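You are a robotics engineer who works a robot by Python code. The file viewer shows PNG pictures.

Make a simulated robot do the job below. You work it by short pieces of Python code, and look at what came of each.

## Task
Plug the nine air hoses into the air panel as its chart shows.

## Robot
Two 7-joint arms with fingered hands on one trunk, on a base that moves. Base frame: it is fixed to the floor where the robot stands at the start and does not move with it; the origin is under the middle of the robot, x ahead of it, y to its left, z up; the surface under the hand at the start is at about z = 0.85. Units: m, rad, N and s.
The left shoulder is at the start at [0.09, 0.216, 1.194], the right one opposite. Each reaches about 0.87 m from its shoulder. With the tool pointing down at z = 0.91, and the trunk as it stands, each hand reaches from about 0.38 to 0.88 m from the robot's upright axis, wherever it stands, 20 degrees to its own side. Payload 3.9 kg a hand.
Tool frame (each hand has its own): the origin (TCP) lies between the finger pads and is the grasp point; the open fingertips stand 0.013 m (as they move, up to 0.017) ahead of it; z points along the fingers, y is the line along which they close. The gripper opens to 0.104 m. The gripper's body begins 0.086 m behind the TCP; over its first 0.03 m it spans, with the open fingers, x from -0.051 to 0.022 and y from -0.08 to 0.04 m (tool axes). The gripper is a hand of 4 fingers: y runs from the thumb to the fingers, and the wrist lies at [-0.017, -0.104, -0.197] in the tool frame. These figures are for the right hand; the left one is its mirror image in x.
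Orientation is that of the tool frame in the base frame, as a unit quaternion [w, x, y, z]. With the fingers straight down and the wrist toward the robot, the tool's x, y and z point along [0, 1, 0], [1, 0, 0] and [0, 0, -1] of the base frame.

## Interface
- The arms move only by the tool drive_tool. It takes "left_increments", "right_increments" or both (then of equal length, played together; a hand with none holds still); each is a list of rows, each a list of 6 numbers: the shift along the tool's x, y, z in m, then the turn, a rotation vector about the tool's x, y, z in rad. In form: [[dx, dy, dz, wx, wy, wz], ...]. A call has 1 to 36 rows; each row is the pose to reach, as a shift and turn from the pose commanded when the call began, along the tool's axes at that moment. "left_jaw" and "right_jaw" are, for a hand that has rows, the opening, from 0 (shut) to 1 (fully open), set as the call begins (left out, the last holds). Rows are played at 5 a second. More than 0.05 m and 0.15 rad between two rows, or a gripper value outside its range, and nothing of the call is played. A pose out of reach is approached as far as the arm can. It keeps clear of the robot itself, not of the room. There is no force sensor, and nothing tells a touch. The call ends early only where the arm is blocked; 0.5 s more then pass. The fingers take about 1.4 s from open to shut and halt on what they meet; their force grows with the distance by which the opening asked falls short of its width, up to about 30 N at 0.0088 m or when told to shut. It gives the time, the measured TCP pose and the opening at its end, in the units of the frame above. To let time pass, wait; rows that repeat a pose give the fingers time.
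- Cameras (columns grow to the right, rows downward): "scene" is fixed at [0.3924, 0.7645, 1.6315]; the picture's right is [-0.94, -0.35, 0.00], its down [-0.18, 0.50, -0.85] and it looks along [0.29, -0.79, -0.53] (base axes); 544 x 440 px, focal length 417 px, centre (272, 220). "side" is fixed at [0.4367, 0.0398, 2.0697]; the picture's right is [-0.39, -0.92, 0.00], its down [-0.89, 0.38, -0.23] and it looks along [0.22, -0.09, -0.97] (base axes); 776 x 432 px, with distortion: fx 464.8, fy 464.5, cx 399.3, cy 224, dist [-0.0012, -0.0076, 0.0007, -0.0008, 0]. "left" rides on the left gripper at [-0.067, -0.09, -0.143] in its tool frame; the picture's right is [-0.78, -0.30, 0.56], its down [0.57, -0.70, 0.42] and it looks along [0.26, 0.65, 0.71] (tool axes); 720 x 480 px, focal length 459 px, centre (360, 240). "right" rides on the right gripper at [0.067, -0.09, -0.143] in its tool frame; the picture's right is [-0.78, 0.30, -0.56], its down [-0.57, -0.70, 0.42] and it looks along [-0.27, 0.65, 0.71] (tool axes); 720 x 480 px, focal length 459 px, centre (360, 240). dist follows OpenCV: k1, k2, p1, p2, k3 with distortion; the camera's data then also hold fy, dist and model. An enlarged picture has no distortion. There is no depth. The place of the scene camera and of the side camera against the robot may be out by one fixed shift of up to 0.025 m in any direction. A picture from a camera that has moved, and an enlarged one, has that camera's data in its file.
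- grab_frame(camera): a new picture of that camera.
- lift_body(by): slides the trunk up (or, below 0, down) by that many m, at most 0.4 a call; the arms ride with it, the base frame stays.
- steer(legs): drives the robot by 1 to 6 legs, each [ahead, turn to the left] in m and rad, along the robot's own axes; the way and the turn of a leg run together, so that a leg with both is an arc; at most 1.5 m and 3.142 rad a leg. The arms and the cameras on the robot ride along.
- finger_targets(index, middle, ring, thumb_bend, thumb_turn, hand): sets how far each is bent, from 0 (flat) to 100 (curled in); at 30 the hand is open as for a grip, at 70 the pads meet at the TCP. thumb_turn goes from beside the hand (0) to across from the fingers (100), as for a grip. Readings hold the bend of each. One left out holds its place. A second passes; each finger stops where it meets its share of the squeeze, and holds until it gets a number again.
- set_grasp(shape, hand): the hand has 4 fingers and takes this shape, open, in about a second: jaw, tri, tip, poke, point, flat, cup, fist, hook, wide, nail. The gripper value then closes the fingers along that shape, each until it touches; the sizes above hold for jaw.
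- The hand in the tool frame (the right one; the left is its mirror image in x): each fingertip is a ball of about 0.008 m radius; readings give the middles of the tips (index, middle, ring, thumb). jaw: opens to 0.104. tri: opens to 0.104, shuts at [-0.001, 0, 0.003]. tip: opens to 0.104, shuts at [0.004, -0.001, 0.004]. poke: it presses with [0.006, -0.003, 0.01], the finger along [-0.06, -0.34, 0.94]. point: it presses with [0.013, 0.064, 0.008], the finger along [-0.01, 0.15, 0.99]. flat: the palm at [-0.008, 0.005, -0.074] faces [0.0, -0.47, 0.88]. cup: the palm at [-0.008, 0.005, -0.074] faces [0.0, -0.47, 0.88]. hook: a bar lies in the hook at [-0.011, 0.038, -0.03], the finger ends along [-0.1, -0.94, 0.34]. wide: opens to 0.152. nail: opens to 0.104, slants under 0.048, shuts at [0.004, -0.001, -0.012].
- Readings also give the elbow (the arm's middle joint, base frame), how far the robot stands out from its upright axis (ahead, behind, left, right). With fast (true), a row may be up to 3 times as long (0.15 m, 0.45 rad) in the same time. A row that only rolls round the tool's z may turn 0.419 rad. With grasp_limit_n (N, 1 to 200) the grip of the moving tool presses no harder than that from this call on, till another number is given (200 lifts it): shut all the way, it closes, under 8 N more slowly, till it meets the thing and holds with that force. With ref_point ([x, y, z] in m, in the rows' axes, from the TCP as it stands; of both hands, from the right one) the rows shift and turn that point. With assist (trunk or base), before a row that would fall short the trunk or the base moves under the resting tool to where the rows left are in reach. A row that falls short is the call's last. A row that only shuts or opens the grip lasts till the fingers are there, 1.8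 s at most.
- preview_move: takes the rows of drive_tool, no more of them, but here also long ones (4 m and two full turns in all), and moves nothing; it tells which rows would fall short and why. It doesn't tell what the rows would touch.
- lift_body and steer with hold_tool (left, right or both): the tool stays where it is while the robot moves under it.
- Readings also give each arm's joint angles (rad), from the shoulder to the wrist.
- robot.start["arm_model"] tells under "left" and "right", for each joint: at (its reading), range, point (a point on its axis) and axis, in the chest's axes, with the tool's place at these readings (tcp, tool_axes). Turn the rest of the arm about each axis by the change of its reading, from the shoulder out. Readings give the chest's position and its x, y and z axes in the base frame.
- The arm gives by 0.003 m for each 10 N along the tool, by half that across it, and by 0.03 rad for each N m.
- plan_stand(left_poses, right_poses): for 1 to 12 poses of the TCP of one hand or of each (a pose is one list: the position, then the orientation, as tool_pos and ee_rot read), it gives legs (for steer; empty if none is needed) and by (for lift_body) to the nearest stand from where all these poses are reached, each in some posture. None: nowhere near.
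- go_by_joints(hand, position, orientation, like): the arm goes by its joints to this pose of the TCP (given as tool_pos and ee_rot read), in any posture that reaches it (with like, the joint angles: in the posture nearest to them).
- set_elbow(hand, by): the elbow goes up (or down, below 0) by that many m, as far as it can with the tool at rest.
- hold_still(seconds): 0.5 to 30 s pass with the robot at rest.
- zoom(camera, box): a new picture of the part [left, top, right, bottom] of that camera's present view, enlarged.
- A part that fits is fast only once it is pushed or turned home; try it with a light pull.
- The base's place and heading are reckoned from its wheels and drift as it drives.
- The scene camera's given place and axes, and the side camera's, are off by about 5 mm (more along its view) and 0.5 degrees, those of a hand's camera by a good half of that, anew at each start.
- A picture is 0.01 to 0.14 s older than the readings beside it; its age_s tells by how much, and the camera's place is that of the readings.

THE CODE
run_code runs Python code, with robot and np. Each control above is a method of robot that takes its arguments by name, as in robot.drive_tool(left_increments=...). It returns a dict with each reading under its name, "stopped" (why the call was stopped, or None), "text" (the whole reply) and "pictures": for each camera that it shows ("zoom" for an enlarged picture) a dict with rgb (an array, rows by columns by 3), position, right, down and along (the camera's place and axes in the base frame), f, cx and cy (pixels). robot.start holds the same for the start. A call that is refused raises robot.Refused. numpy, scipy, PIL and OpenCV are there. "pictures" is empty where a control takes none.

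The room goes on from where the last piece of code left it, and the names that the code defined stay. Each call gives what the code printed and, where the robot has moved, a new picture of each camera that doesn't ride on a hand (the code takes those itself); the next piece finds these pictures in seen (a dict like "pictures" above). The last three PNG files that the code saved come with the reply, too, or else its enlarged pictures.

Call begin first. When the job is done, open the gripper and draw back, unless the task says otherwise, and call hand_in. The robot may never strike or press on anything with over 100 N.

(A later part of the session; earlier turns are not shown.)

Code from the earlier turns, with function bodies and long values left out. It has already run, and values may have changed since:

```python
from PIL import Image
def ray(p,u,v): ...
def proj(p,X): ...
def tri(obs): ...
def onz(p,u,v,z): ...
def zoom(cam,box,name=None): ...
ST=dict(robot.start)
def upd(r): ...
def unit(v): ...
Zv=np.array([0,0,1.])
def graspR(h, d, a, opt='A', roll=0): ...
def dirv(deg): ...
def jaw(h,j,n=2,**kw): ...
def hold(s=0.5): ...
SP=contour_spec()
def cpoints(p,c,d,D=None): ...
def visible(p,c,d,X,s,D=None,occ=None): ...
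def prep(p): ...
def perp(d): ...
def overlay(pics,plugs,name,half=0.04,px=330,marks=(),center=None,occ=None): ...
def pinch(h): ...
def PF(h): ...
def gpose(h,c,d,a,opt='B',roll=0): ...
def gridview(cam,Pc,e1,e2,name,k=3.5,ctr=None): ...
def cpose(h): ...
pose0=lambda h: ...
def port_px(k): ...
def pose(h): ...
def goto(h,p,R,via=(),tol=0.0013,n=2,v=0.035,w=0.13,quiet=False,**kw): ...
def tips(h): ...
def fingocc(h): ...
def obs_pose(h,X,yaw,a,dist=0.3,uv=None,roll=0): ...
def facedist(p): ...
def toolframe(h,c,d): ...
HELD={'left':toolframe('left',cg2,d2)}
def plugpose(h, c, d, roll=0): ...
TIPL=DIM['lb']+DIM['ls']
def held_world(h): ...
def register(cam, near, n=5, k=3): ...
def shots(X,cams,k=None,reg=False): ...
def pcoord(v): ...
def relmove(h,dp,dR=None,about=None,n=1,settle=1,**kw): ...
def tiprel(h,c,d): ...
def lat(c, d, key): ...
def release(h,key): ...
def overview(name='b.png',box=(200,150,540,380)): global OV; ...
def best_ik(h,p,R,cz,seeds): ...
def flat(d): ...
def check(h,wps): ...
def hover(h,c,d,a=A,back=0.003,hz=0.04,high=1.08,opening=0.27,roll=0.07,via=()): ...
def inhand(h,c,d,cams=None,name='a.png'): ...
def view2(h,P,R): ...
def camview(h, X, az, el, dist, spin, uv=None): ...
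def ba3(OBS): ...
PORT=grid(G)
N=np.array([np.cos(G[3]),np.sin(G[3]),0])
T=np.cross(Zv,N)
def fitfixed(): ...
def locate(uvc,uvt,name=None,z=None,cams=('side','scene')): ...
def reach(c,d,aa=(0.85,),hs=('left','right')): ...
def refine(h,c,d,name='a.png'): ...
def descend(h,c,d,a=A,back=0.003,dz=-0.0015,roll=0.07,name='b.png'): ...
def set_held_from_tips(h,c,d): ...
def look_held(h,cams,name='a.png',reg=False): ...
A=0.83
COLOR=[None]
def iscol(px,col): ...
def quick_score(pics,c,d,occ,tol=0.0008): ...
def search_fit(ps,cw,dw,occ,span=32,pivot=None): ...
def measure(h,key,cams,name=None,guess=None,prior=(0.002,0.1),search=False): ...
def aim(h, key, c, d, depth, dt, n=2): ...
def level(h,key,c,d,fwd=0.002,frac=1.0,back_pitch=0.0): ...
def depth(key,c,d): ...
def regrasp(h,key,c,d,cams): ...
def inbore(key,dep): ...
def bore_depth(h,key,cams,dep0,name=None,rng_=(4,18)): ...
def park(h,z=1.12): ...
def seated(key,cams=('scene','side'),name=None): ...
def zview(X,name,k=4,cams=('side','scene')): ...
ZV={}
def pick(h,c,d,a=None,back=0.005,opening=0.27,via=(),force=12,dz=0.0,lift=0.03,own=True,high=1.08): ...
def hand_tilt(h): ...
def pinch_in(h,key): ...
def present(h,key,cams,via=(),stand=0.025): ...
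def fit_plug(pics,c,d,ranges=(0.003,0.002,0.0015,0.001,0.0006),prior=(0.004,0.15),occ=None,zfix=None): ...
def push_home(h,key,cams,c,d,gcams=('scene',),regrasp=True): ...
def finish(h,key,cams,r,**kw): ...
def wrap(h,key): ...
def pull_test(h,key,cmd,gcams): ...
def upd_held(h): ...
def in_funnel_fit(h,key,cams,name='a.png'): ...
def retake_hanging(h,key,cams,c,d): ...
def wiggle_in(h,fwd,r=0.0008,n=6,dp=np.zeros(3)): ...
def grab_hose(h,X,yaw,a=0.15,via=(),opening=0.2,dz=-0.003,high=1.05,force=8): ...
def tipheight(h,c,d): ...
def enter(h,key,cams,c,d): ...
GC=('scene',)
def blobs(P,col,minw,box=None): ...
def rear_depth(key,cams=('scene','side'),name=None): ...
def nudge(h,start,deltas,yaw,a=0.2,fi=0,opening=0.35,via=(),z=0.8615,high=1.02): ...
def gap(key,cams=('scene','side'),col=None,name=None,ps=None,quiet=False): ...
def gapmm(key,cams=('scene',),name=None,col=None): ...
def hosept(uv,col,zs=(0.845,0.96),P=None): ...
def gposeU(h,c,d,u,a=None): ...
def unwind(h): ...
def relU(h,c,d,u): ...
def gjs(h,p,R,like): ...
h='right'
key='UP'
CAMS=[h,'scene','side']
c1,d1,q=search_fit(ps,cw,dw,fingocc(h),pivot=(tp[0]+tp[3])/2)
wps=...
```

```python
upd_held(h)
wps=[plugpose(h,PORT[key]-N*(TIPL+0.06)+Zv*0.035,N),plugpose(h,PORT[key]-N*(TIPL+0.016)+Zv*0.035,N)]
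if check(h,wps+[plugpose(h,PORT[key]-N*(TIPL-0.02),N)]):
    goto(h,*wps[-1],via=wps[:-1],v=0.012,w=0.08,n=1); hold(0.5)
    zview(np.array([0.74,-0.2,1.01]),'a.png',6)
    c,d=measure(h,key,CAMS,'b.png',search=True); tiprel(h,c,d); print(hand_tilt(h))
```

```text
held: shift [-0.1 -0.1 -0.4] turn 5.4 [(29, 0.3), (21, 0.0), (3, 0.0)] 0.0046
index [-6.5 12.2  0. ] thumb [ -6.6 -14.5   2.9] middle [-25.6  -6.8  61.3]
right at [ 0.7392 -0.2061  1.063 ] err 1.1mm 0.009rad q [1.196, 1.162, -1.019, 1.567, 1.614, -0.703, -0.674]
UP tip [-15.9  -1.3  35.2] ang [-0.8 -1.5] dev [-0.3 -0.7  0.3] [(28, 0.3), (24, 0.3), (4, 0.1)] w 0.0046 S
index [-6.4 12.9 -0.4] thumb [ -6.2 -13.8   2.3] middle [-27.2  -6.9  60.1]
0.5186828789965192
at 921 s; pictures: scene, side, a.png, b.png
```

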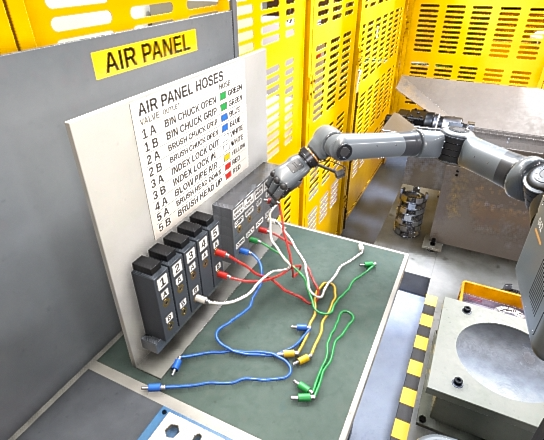

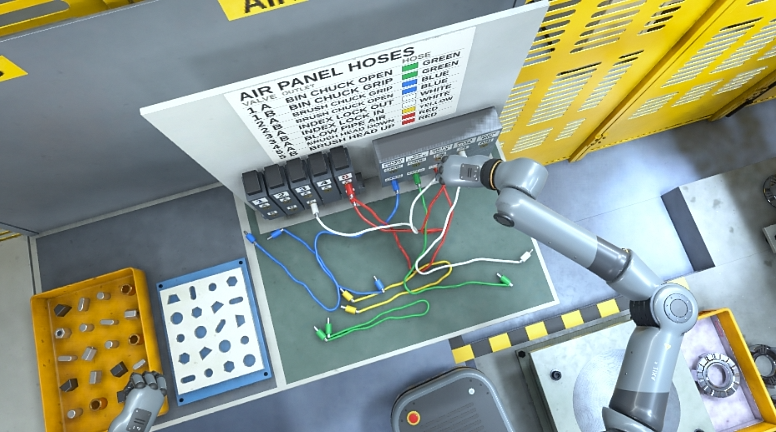

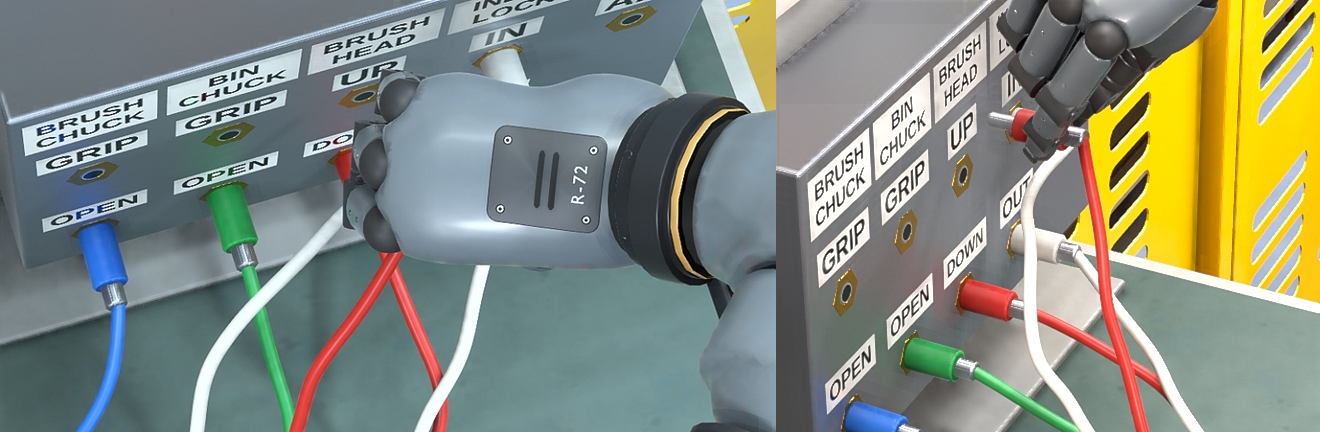

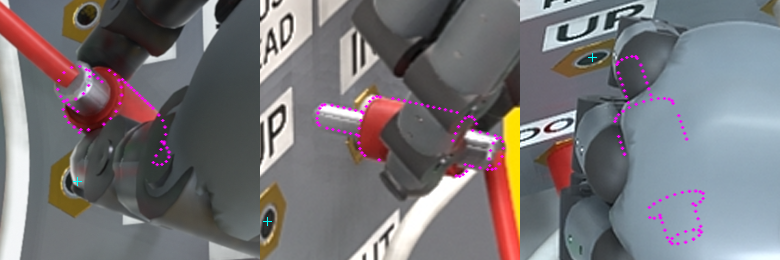

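```python
HELD[h]=toolframe(h,c,d)
dt=unit(N+Zv*np.tan(0.17))
goto(h,*plugpose(h,PORT[key]-N*0.012-dt*TIPL,dt),v=0.006,w=0.05,n=1); hold(0.5)
zview(np.array([0.74,-0.2,1.01]),'a.png',6)
c,d=measure(h,key,CAMS,'b.png',search=True); tiprel(h,c,d); print(hand_tilt(h))
```

```text
right at [ 0.7425 -0.2057  1.0205] err 0.5mm 0.008rad q [1.075, 1.194, -1.087, 1.674, 1.353, -0.415, -0.602]
UP tip [-12.1   1.7   0.1] ang [ 0.8 10. ] dev [0.1 1.4 0.6] [(27, 0.8), (35, 0.1), (8, 0.2)] w 0.0046 S
index [-6.5 11.5 -0.9] thumb [ -6.5 -15.2   1.9] middle [-26.9  -7.7  59.8]
0.7123211271719025
at 924 s; pictures: scene, side, a.png, b.png
```

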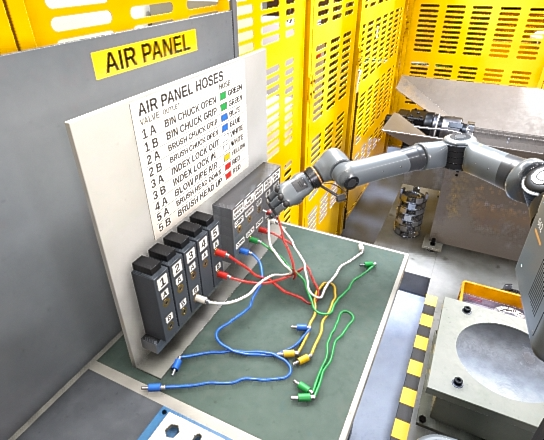

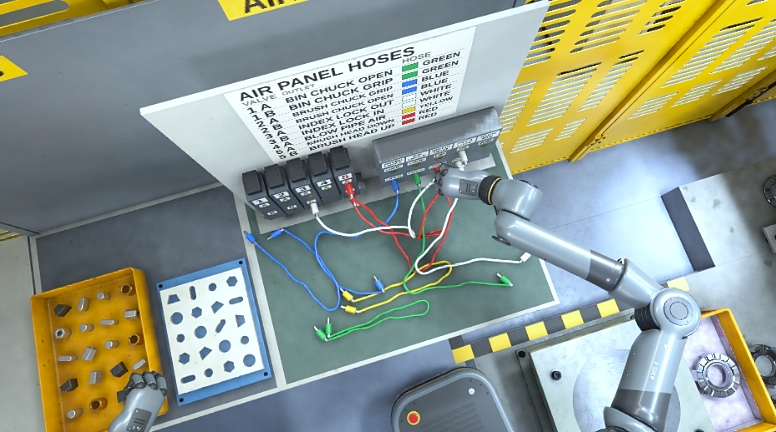

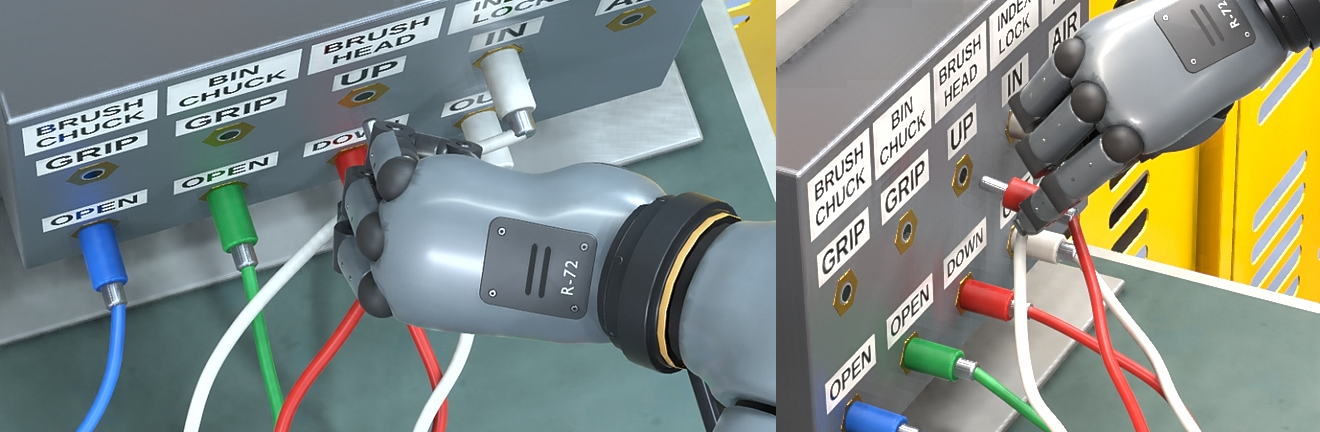

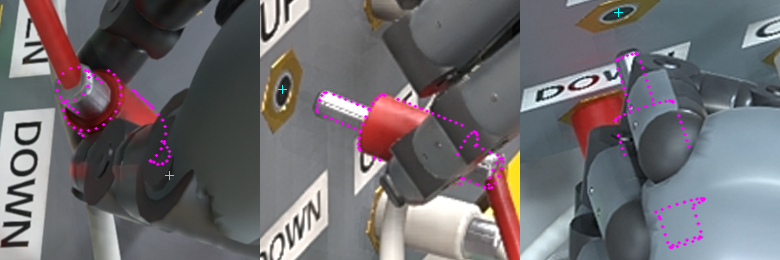

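```python
r=enter(h,key,CAMS,c,d); print(r, hand_tilt(h))
if r is not None: tiprel(h,*r)
```

```text
UP tip [-9.6 -0.6 -0.1] ang [-1.2  8.1] dev [ 0.1 -0.3 -0.5] [(25, 0.7), (34, 0.1), (2, 0.0)] w 0.0047 
UP tip [-1.  -0.3  1. ] ang [-0.5  8. ] dev [-0.2 -0.7 -0.3] [(24, 0.8), (37, 0.1), (5, 0.0)] w 0.0047 
UP funnel fit: tip [ 1.1  0.7 -0.1] ang [-0.9  8.1] [(30, 0.9), (36, 0.2), (6, 0.1)] w 0.0047 tilt 0.68 ch 0.0014
index [-5.7 11.8 -1.7] thumb [ -4.6 -15.5   0.4] middle [-25.8  -8.1  59. ]
UP funnel fit: tip [ 1.3  0.7 -0. ] ang [0.2 3.8] [(26, 0.8), (29, 0.1), (7, 0.2)] w 0.0047 tilt 0.68 ch 0.0014
index [-5.1 12.2 -1.4] thumb [ -5.5 -14.2   1.3] middle [-30.3  -7.1  57.6]
UP tip [5.5 0.8 0.2] ang [3.7 1.4] dev [-0.2 -0.1  0.5] [(29, 0.2), (29, 0.1), (8, 0.0)] w 0.0061 
  gap 9.2 tips -0.3 0.001
(array([ 0.766 , -0.2086,  1.0201]), array([ 0.9986, -0.0477,  0.0237])) 0.6748567356294537
index [-5.1 11.8 -1.5] thumb [ -4.7 -14.4   0.9] middle [-32.7  -4.9  55.9]
at 929 s; pictures: scene, side, a.png
```

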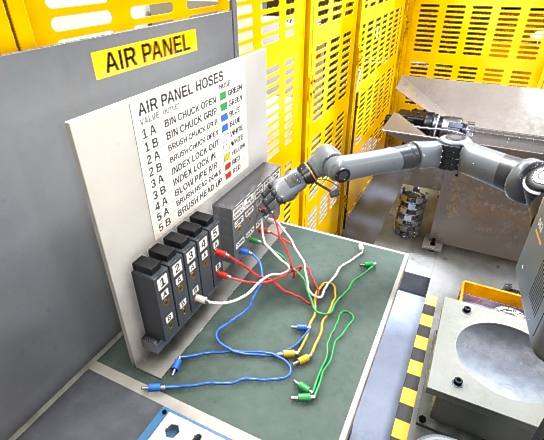

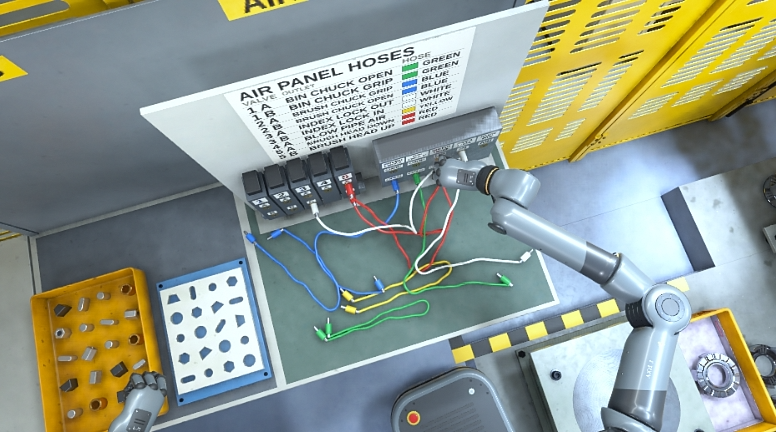

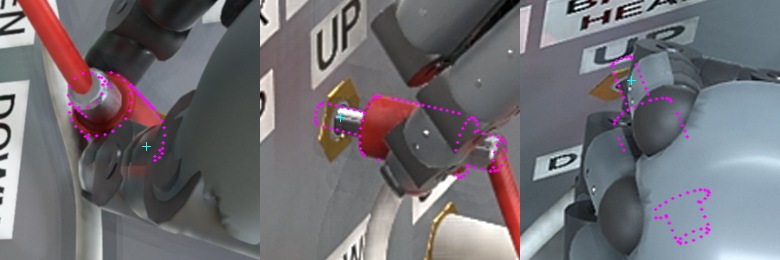

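```python
c,d=r
wiggle_in(h,0.002,n=6)
pc=tips(h)[[0,3]].mean(0)
relmove(h,N*0.0005,-T*0.15,about=pc,n=5)
c,d=measure(h,key,CAMS,'a.png',guess=inbore(key,0.007)); tiprel(h,c,d); print(hand_tilt(h),gapmm(key,GC,name='b.png'))
```

```text
UP tip [7.5 0.7 0.4] ang [2.  1.2] dev [ 0.5 -0.3 -0.2] [(31, 0.5), (22, 0.1), (8, 0.0)] w 0.0061 
index [-4.2 11.1 -0.5] thumb [ -5.3 -14.3   0.8] middle [-40.2  -6.2  52.4]
0.8250211167543566 6.84
at 932 s; pictures: scene, side, a.png, b.png
```

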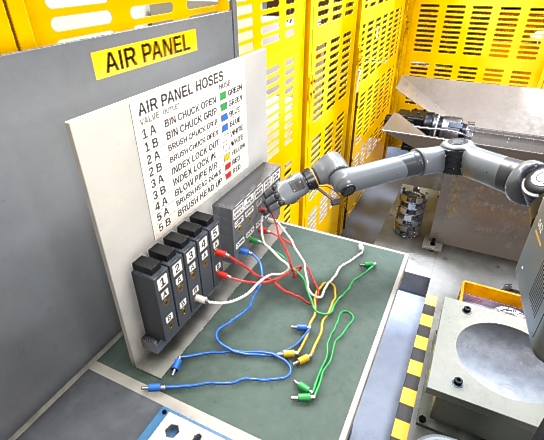

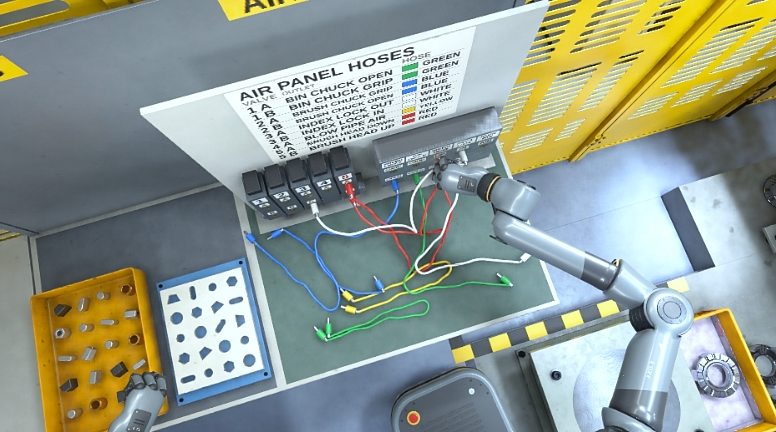

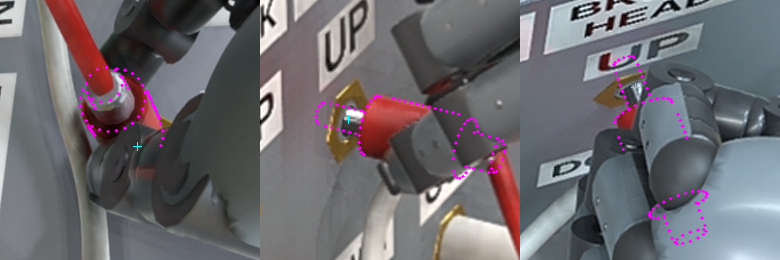

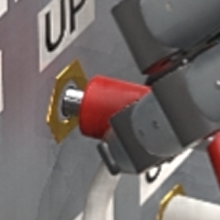

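```python
finish(h,key,CAMS,(c,d),regrasp=False)
```

```text
cmd 17 pinch 13.5 gap -0.4 ch -0.0009 | cmd 19 pinch 13.8 gap -0.4 ch -0.0030
under pull: gap -0.6 pinch -17.4 -0.0015 0.0052
home True
right at [ 0.5517 -0.4529  1.1486] err 3.6mm 0.003rad q [1.1, 2.178, -1.03, 2.054, 2.283, -0.562, -1.349]
UP final gap [-0.6, -0.6]
at 944 s; pictures: scene, side, b.png, a.png, c.png
```

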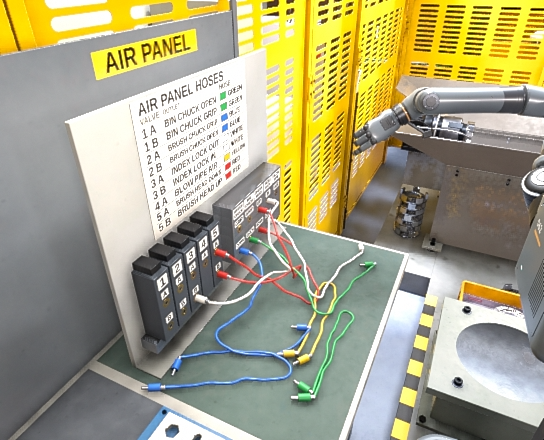

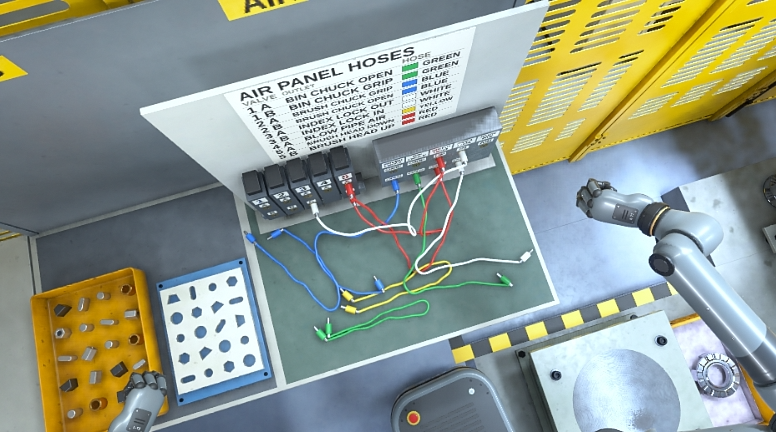

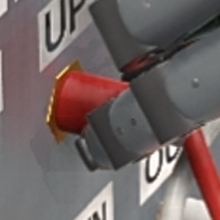

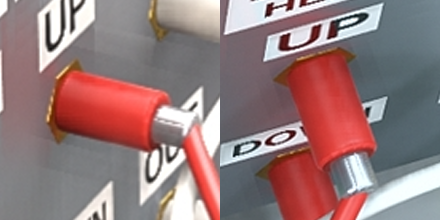

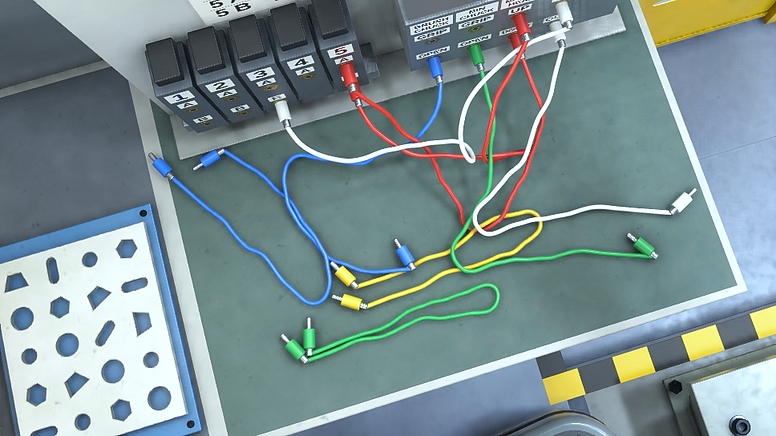

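```python
zview(onz(OV,305,225,0.856),'a.png',6)
COLOR[0]='blue'
c,d=locate((404,255),(396,239),'b.png')
reach(c,d,(A,))
```

```text
plug [0.5788 0.0434 0.8602] yaw 9 pitch -3 [(42, 0.0), (44, 0.1)]
   left 0.83 (np.float64(0.49), array([ 0.6,  1. , -1.2,  2. , -0.2, -0.6,  0.4]))
   right 0.83 (np.float64(0.61), array([ 0.8,  0.8, -1.2,  1.9,  0.1, -0.4,  0.1]))
at 944 s; pictures: a.png, b.png
```

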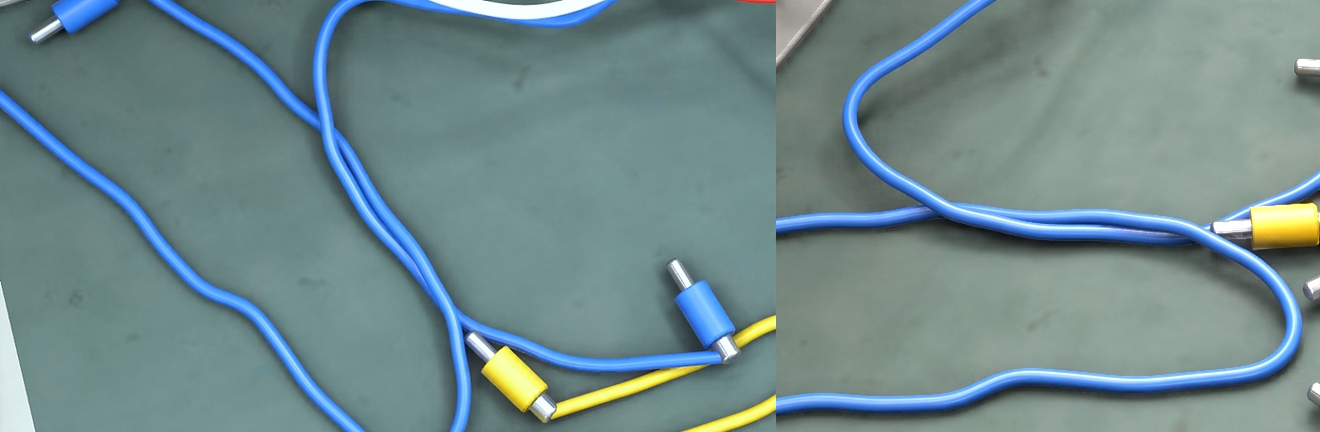

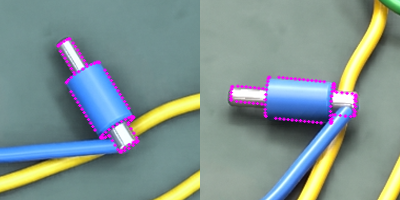

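```python
h='left'; key='2B'; CAMS=[h,'scene','side']; c[2]=min(c[2],0.859)
print(pick(h,c,d,back=0.006,via=[(np.array([0.6,0.3,1.08]),graspR(h,dirv(20),A,'B'))],high=0.99))
```

```text
own cam: shift [ 0.3  0.2 -0.1] dyaw 3.5 [(45, 0.0)]
index [ -4.8 -18.1   9.1] thumb [-5.5 16.5  7.3] middle [-32.8   8.3  51.2]
left at [0.5729 0.0427 0.8687] err 4.7mm 0.008rad q [0.251, 0.639, -0.503, 1.911, -2.632, 0.611, 2.461]
index [-6.7 -9.4  0.2] thumb [-2.9 12.3  5. ] middle [-39.    7.2  47.9]
held: shift [ 1.1 -0.8 -0.6] turn 1.4 [(23, 0.5), (13, 0.1), (12, 0.1)] 0.002
index [ -6.7 -12.   -0.7] thumb [-4.7 12.5  3. ] middle [-45.3   7.4  49.3]
True
at 960 s; pictures: scene, side, a.png, b.png
```

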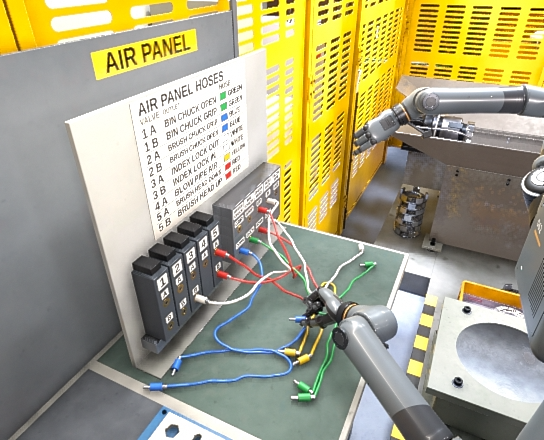

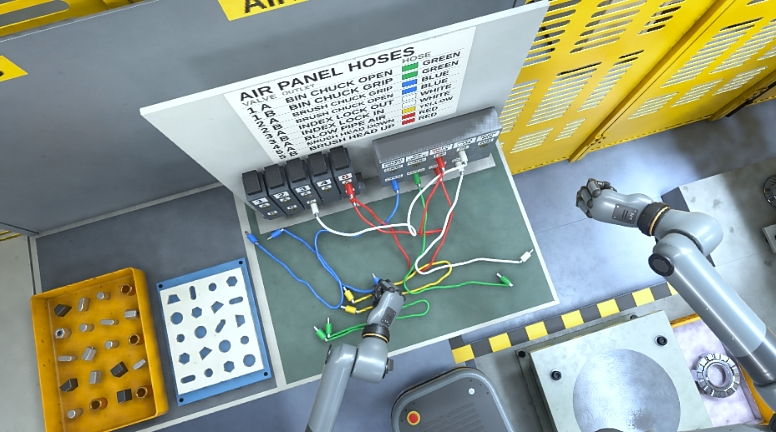

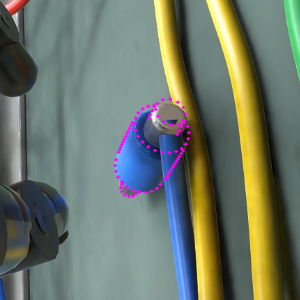

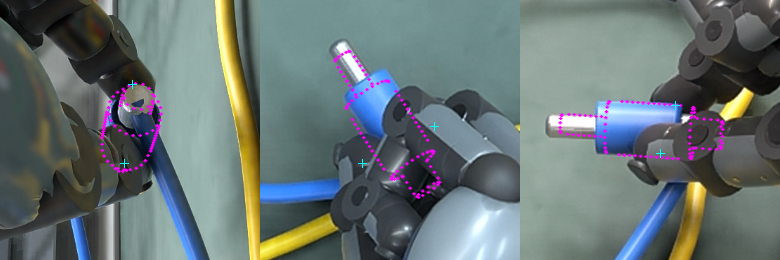

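```python
cw,dw=held_world(h); ps=shots(cw,[h,'side','scene']); tp=tips(h)
c1,d1,q=fit_plug(ps,cw+dw*0.004,dw,occ=fingocc(h)); print(c1,d1,q); tiprel(h,c1,d1); HELD[h]=toolframe(h,c1,d1)
overlay(ps,[(c1,d1)],'b.png',px=260,marks=[tp[0],tp[3]])
p,R=plugpose(h,np.array([0.625,0.055,0.8605]),dirv(-15))
if check(h,[(p+Zv*0.015,R),(p,R)]):
    goto(h,p,R,via=[(p+Zv*0.015,R)],v=0.008,w=0.06,n=0)
    jaw(h,0.25,3); relmove(h,Zv*0.05,n=5)
    goto(h,np.array([0.58,0.3,1.1]),graspR(h,dirv(10),A,'B'),via=[(pose(h)[0]+Zv*0.08,R)],n=0)
    overview('a.png')
```

```text
[0.5835 0.0439 0.8865] [ 0.9706  0.2369 -0.0417] [(21, 0.8), (26, 0.2), (38, 0.1)]
index [-11.  -10.    0.5] thumb [-7.4 14.3  4.2] middle [-47.   11.6  51.6]
left at [0.6167 0.0567 0.8659] err 3.5mm 0.003rad q [0.466, 0.777, -0.724, 1.478, -1.131, 0.529, 0.991]
left at [0.5791 0.3032 1.0998] err 3.3mm 0.003rad q [0.187, 1.81, -0.244, 1.874, -0.799, 0.532, 1.398]
at 969 s; pictures: scene, side, b.png, a.png
```

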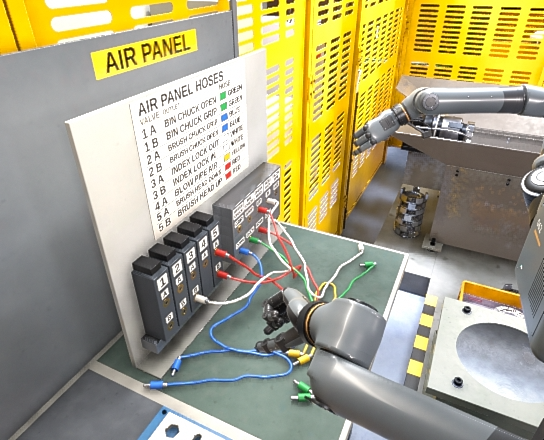

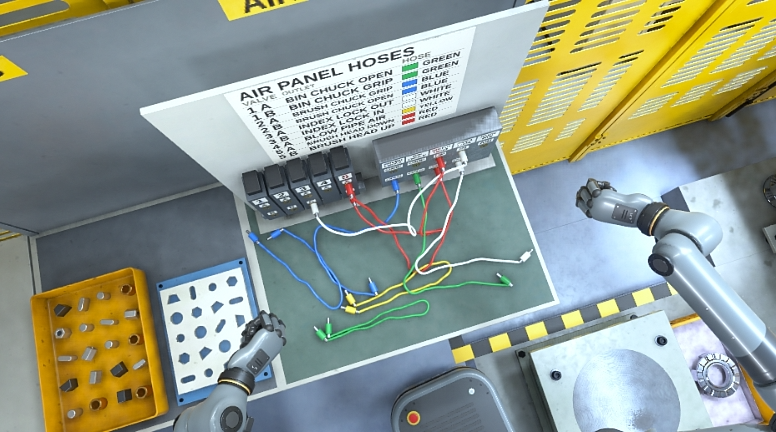

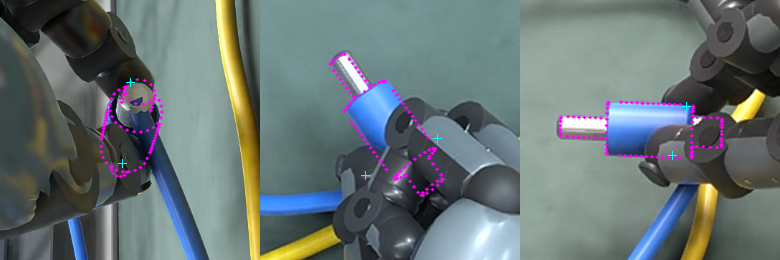

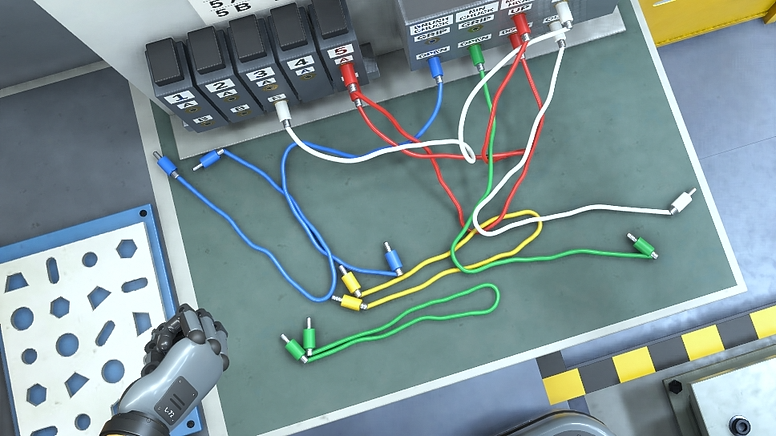

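```python
c,d=locate((394,260),(386,242),'b.png')
zview(c,'a.png',6)
dh=flat(d); lf=np.cross(Zv,dh)
for s in(1,-1): print(proj(ZV['side'],c-dh*0.004+lf*0.018*s))
```

```text
plug [0.5799 0.0609 0.8603] yaw 2 pitch 6 [(50, 0.1), (6, 0.1)]
[354.6635 245.5527]
[429.3208 211.201 ]
at 969 s; pictures: b.png, a.png
```

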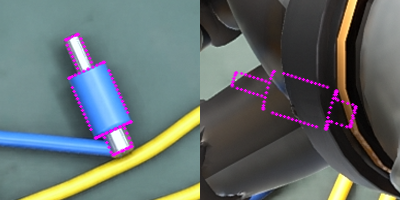

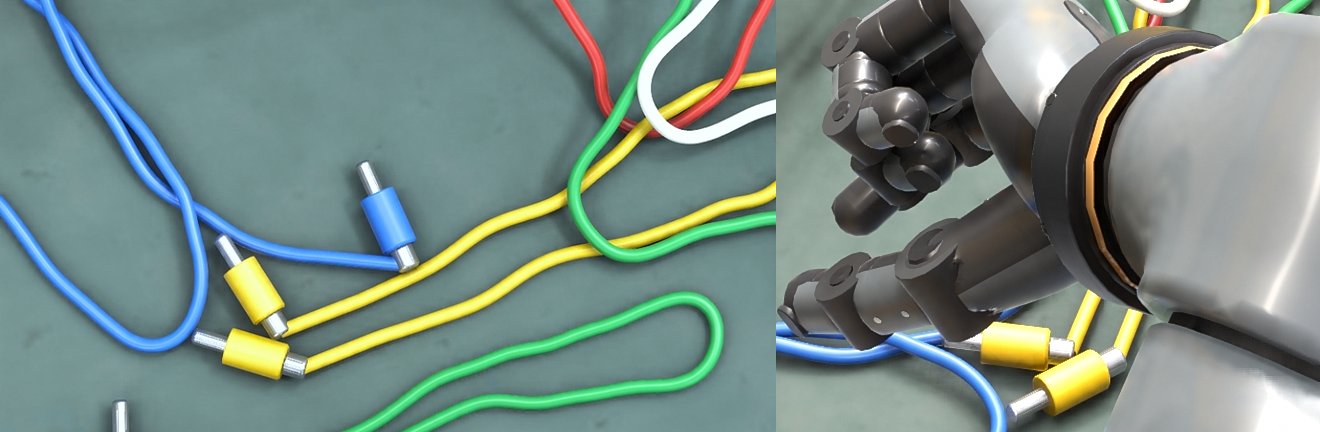

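```python
gjs(h,np.array([0.6,0.2,1.08]),graspR(h,dirv(5),A,'B'),[0.9,1.5,-1.3,2.0,-0.1,0.3,0.6])
c[2]=0.8588; d=flat(d)
print(pick(h,c,d,back=0.001,high=0.99))
```

```text
gjs [ 1.76  1.67 -1.92  1.95 -0.76  0.3   1.42] xmax 0.601 zmin 1.080 y 0.2 0.3
left gj None [0.6007, 0.2004, 1.0813] [1.702, 1.67, -1.847, 1.946, -0.78, 0.319, 1.438]
own cam: shift [-1.1 -0.2 -1.1] dyaw 1.5 [(46, 0.0)]
index [  1.3 -17.3   5.9] thumb [-0.1 17.7  5.6] middle [-27.    9.6  49.8]
index [  0.2 -15.4   1. ] thumb [ 2.9 10.   4.8] middle [-32.4   6.8  51.3]
held: shift [ 2.3 -0.5  1.5] turn 7.1 [(17, 0.8), (24, 0.3), (10, 0.2)] 0.0035
index [ -1.7 -12.2  -0.3] thumb [-0.9 15.7  2.4] middle [-29.8   7.3  55.1]
True
at 983 s; pictures: scene, side, a.png, b.png
```

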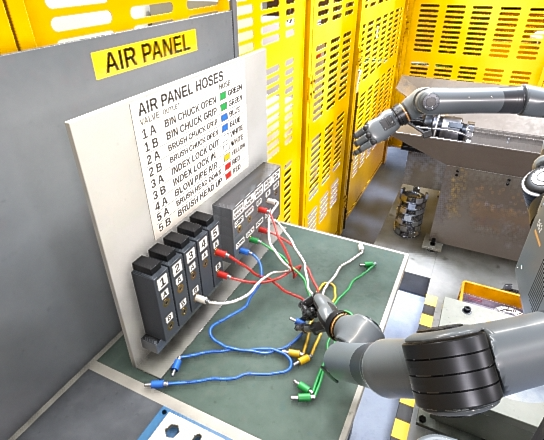

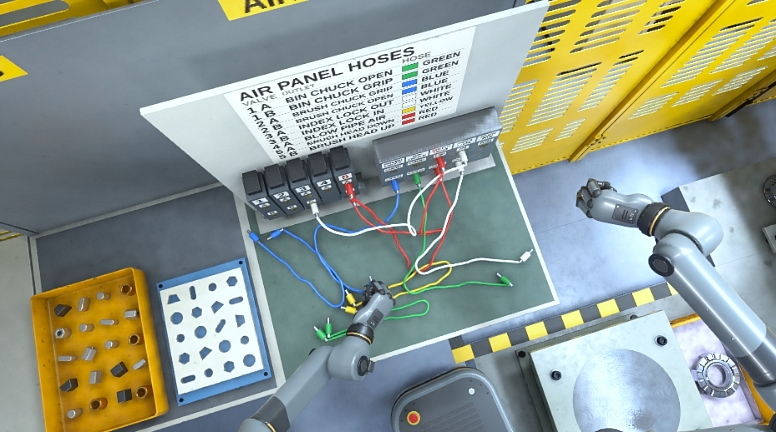

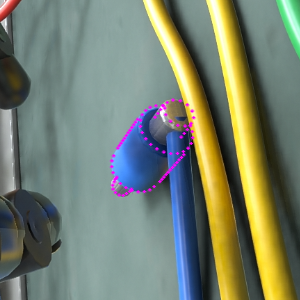

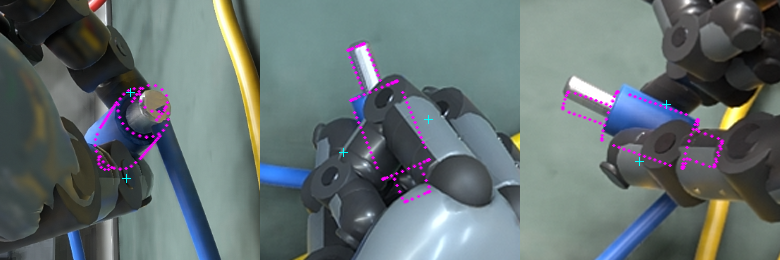

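```python
def remeasure(h,name='b.png',cams=None):
    cw,dw=held_world(h); ps=shots(cw,cams or [h,'side','scene']); tp=tips(h)
    c1,d1,q=search_fit(ps,cw,dw,fingocc(h),pivot=(tp[0]+tp[3])/2); print('held',c1,'yaw %.0f pitch %.0f'%(np.degrees(np.arctan2(d1[1],d1[0])),np.degrees(np.arcsin(d1[2]))),q,ST[h+'_gripper_width'],'tilt %.2f'%hand_tilt(h)); tiprel(h,c1,d1)
    overlay(ps,[(c1,d1)],name,px=260,marks=[tp[0],tp[3]]); return c1,d1
upd(robot.set_elbow(hand='left',by=-0.08))
p,R=pose(h)
goto(h,np.array([0.64,0.14,0.98]),graspR(h,N,A,'B')@PF(h).T,via=[(p+Zv*0.05,R)],v=0.012,n=0); hold(0.5)
c1,d1=remeasure(h); overview('a.png')
```

```text
left at [0.6393 0.1395 0.9801] err 0.9mm 0.003rad q [0.869, 1.306, -1.148, 1.745, -0.66, 0.227, 1.143]
held [0.6395 0.1384 0.9761] yaw -16 pitch 8 [(35, 0.2), (10, 0.1), (25, 0.1)] 0.003 tilt 0.83
index [  1.3 -12.2  -2.5] thumb [-0.1 15.5  0.4] middle [-27.5   2.1  53.9]
at 988 s; pictures: scene, side, b.png, a.png
```

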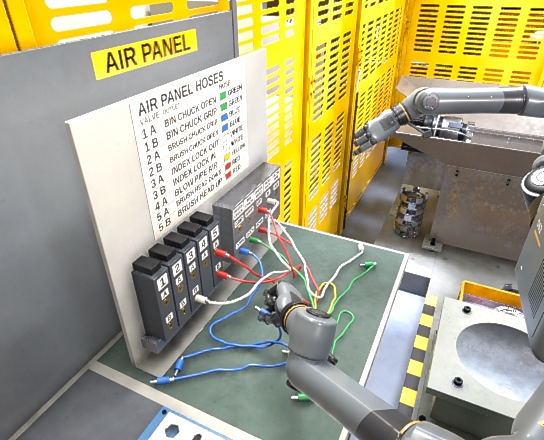

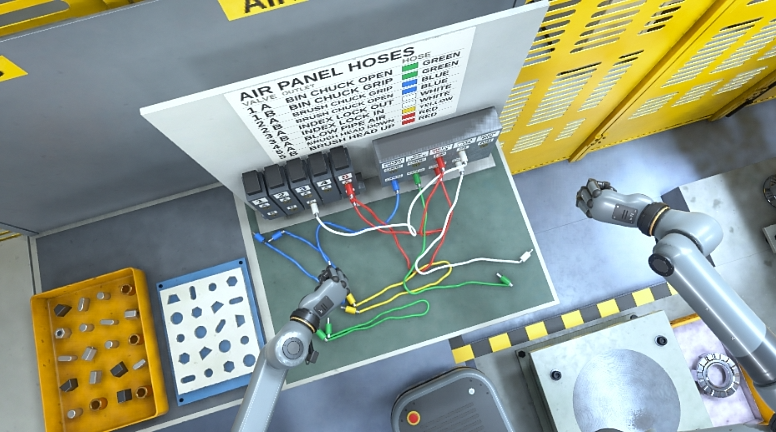

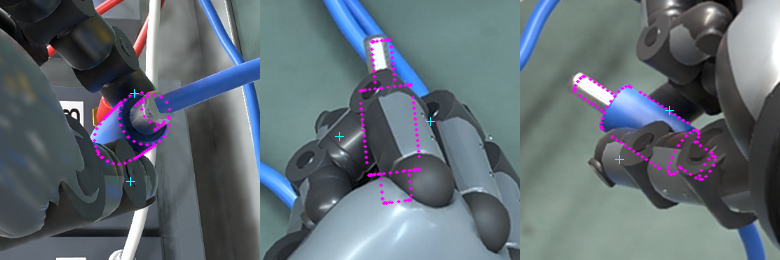

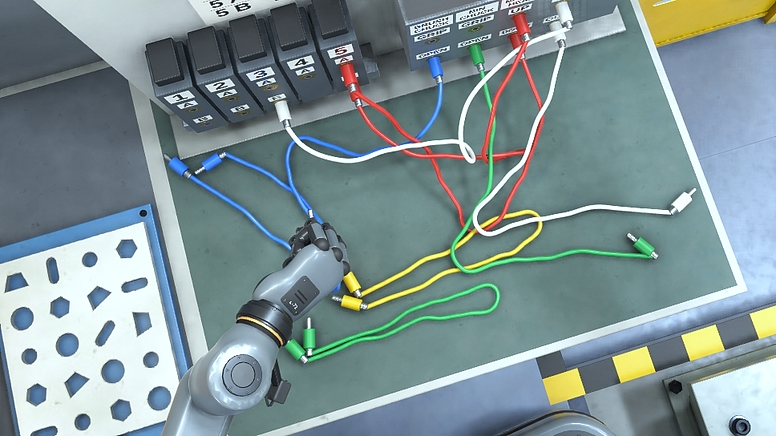

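```python
r=present(h,key,CAMS); overview('c.png'); print(hand_tilt(h))
z=zoom('scene',(130,240,330,410)); Image.fromarray(z['rgb']).save('b.png')
```

```text
2B tip [-23.3  -2.    1.5] ang [-7.7 -0.4] dev [2.  0.8 1.7] [(23, 0.6), (11, 0.2), (7, 0.1)] w 0.003 S
index [ -0.  -13.7  -0.7] thumb [-0.4 14.1  2. ] middle [-36.1   2.6  50.8]
0.8276021376241374
at 991 s; pictures: scene, side, a.png, c.png, b.png
```

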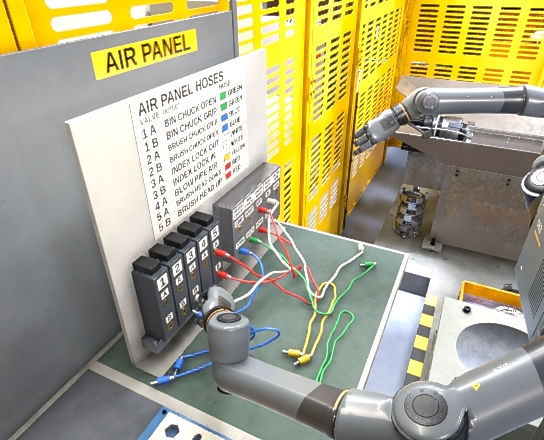

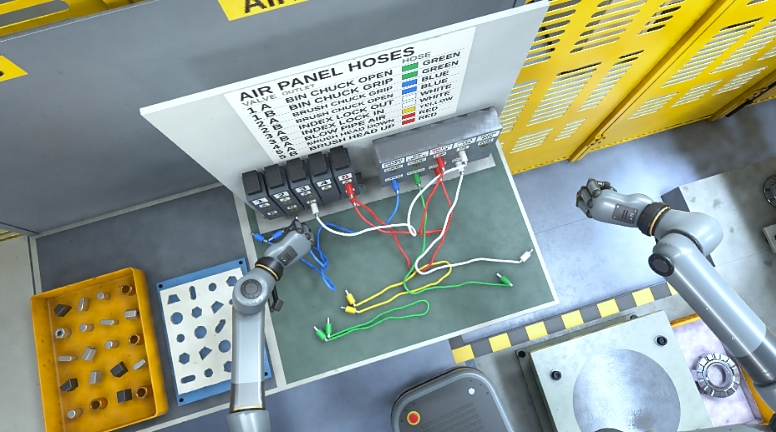

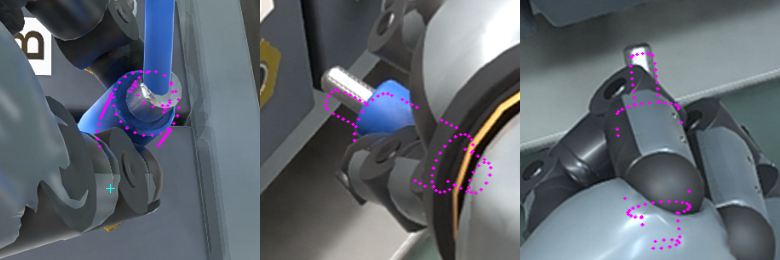

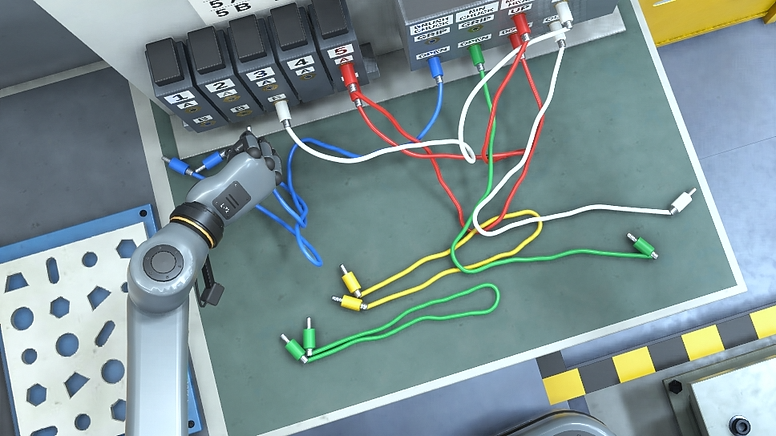

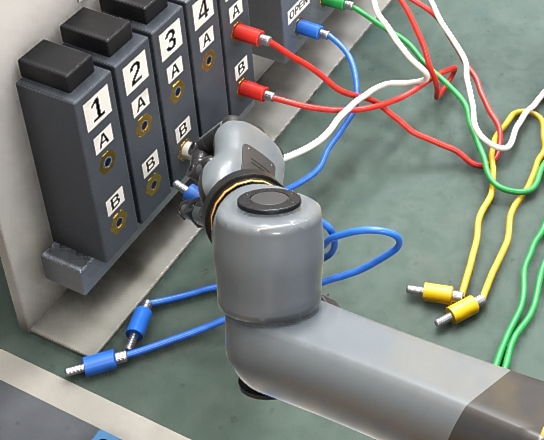

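```python
def multi(h,key,cams,name='a.png',pitches=(0,6,12,18,25),yaws=(-8,0)):
    cw,dw=held_world(h); ps=shots(cw+dw*0.008,cams,reg=True); occ=fingocc(h); out=[]
    for pt in pitches:
        for yw in yaws:
            d0=unit(N+T*np.tan(np.radians(yw))+Zv*np.tan(np.radians(pt)))
            c,d,q=fit_plug(ps,cw,d0,occ=occ,prior=(0.003,0.15)); out.append((sum(a for a,b in q),c,d,q))
    out.sort(key=lambda a:-a[0])
    for s,c,d,q in out[:4]: print(s,'tip',np.round(pcoord(c+d*TIPL-PORT[key])*1000,1),'ang',np.round(np.degrees(pcoord(d)[1:]),1),q)
    s,c,d,q=out[0]; overlay(ps,[(c,d)],name,px=300,marks=[PORT[key]],center=c+d*0.008,half=0.033,occ=occ); tiprel(h,c,d); return c,d
c,d=multi(h,key,CAMS)
```

```text
42 tip [-26.9  -0.2   6.9] ang [-7.1 10.2] [(28, 2.3), (7, 0.2), (7, 0.1)]
39 tip [-27.    0.5   6.3] ang [-4.8  8.5] [(24, 1.7), (8, 0.2), (7, 0.1)]
38 tip [-27.1  -2.7   5.5] ang [-11.6   6.3] [(28, 1.8), (5, 0.2), (5, 0.1)]
33 tip [-27.9  -0.2  10.5] ang [-0.6 18.9] [(21, 0.5), (2, 0.1), (10, 0.1)]
index [  2.9 -14.8  -1.5] thumb [ 3.3 13.   1.1] middle [-22.9   1.7  55.7]
at 991 s; pictures: a.png
```

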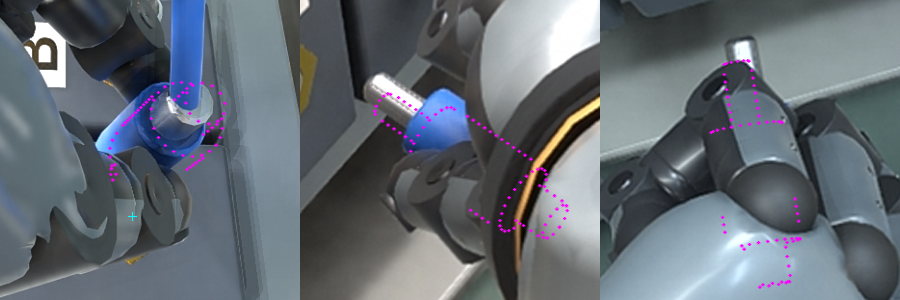

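```python
cw,dw=held_world(h); ps=shots(cw+dw*0.008,CAMS,reg=True)
print([(p['cam'],p.get('nreg')) for p in ps])
def crops(ps,X,half=0.033,px=400,name='a.png'):
    ims=[]; CR.clear()
    for p in ps:
        uv=proj(p,X); r=half*p['f']/((X-p['position'])@p['along']); box=(uv[0]-r,uv[1]-r,uv[0]+r,uv[1]+r)
        im=Image.fromarray(np.asarray(p['rgb']).astype('uint8')).transform((px,px),Image.EXTENT,box,Image.BICUBIC); ims.append(np.asarray(im)); CR.append((p,box,px))
    Image.fromarray(np.hstack(ims)).save(name)
def cpx(u,v):
    i=int(u//CR[0][2]); p,box,px=CR[i]; u-=i*px; return p,box[0]+u/px*(box[2]-box[0]),box[1]+v/px*(box[3]-box[1])
CR=[]; crops(ps,cw+dw*0.008)
```

```text
[('left', 0), ('scene', 0), ('side', 0)]
at 991 s; pictures: a.png
```

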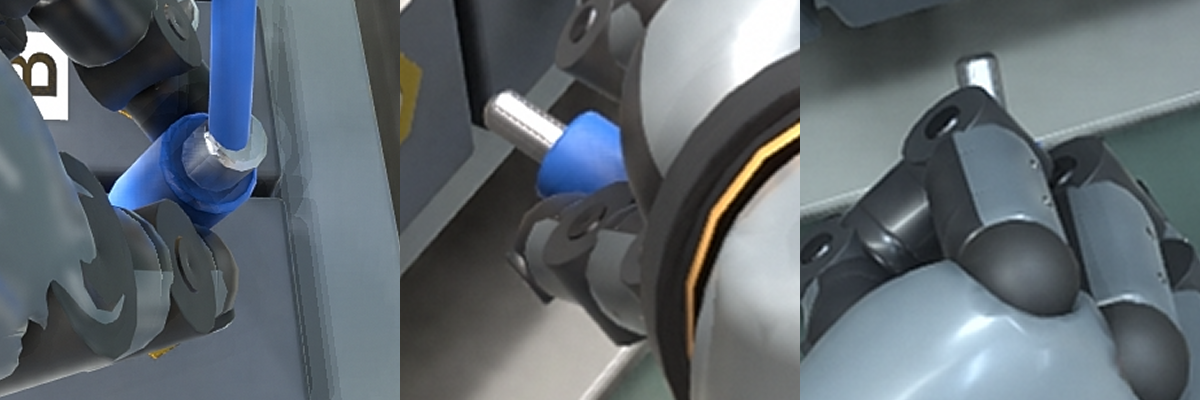

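```python
print(SP[:,2].min(),SP[:,2].max())
tipX,e=tri([cpx(497,105),cpx(975,58)]); print(pcoord(tipX-PORT[key])*1000,e)
o,dr=ray(*cpx(236,142)); Lr=TIPL-SP[:,2].min()
ts=np.linspace(0.08,0.25,1700); P=o+ts[:,None]*dr; dist=np.linalg.norm(P-tipX,axis=1); i=np.where(dist<Lr)[0][0]
d0=unit(tipX-P[i]); c0=tipX-d0*TIPL; print(np.degrees(pcoord(d0)[1:])); tiprel(h,c0,d0)
c,d,q=fit_plug(ps,c0,d0,ranges=(0.0015,0.001,0.0006),occ=fingocc(h),prior=(0.001,0.05)); print(q,pcoord(c+d*TIPL-PORT[key])*1000,np.degrees(pcoord(d)[1:])); tiprel(h,c,d)
overlay(ps,[(c,d)],'a.png',px=330,center=c+d*0.008,half=0.033,occ=fingocc(h))
```

```text
0.0 1.0
[-22.9199  -2.4615   9.3984] [0.1, 0.1]
[18.1377 35.4187]
index [-1.9  3.3 12.5] thumb [10.9 27.2  5.8] middle [12.8 35.8 66.7]
[(9, 0.6), (15, 0.2), (5, 0.0)] [-21.9735  -2.3408   8.8239] [17.4816 35.7124]
index [-2.2  3.2 13.7] thumb [10.3 27.2  7.1] middle [12.5 35.4 68.1]
at 991 s; pictures: a.png
```

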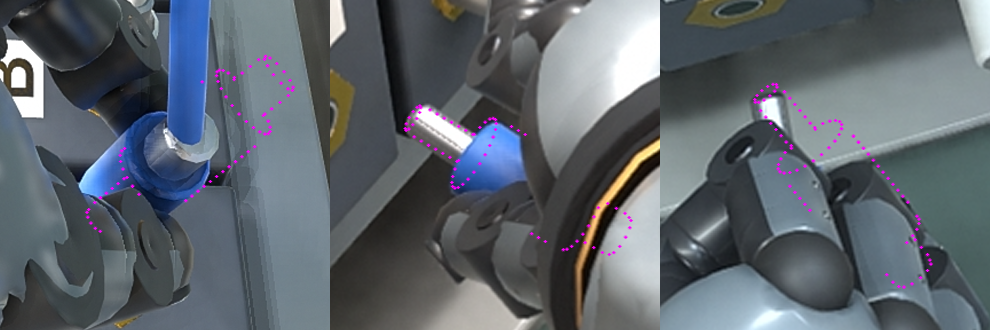

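```python
X_,tan_,s_,rad_=cpoints(ps[0],np.zeros(3),np.array([1.,0,0])); print(s_.min(),s_.max()); REAR=-s_.min()
def manual(tip_obs,rear_obs,ps,name='a.png'):
    tipX,e=tri([cpx(*u) for u in tip_obs]); o,dr=ray(*cpx(*rear_obs)); Lr=TIPL+REAR
    ts=np.linspace(0.08,0.25,1700); P=o+ts[:,None]*dr; dist=np.linalg.norm(P-tipX,axis=1); i=np.where(dist<Lr)[0][0]
    d0=unit(tipX-P[i]); c0=tipX-d0*TIPL; print('hand',pcoord(tipX-PORT[key])*1000,e,np.degrees(pcoord(d0)[1:])); tiprel(h,c0,d0)
    c,d,q=fit_plug(ps,c0,d0,ranges=(0.0015,0.001,0.0006),occ=fingocc(h),prior=(0.001,0.05)); print(q,pcoord(c+d*TIPL-PORT[key])*1000,np.degrees(pcoord(d)[1:])); tiprel(h,c,d)
    overlay(ps,[(c,d)],name,px=330,center=c+d*0.008,half=0.033,occ=fingocc(h)); return c,d
c,d=manual([(497,105),(975,58)],(236,142),ps)
```

```text
-0.022 0.0275
hand [-22.9199  -2.4615   9.3984] [0.1, 0.1] [-7.5047 10.9227]
index [ -1.6 -13.2  -2.9] thumb [-1.4 14.5 -0.2] middle [-26.8   3.1  54.7]
[(28, 0.5), (20, 0.3), (11, 0.1)] [-23.8286  -1.5367  10.2609] [-5.8374 12.7446]
index [ -1.3 -13.2  -2.9] thumb [-0.2 14.5 -0.4] middle [-24.1   4.1  55.4]
at 991 s; pictures: a.png
```

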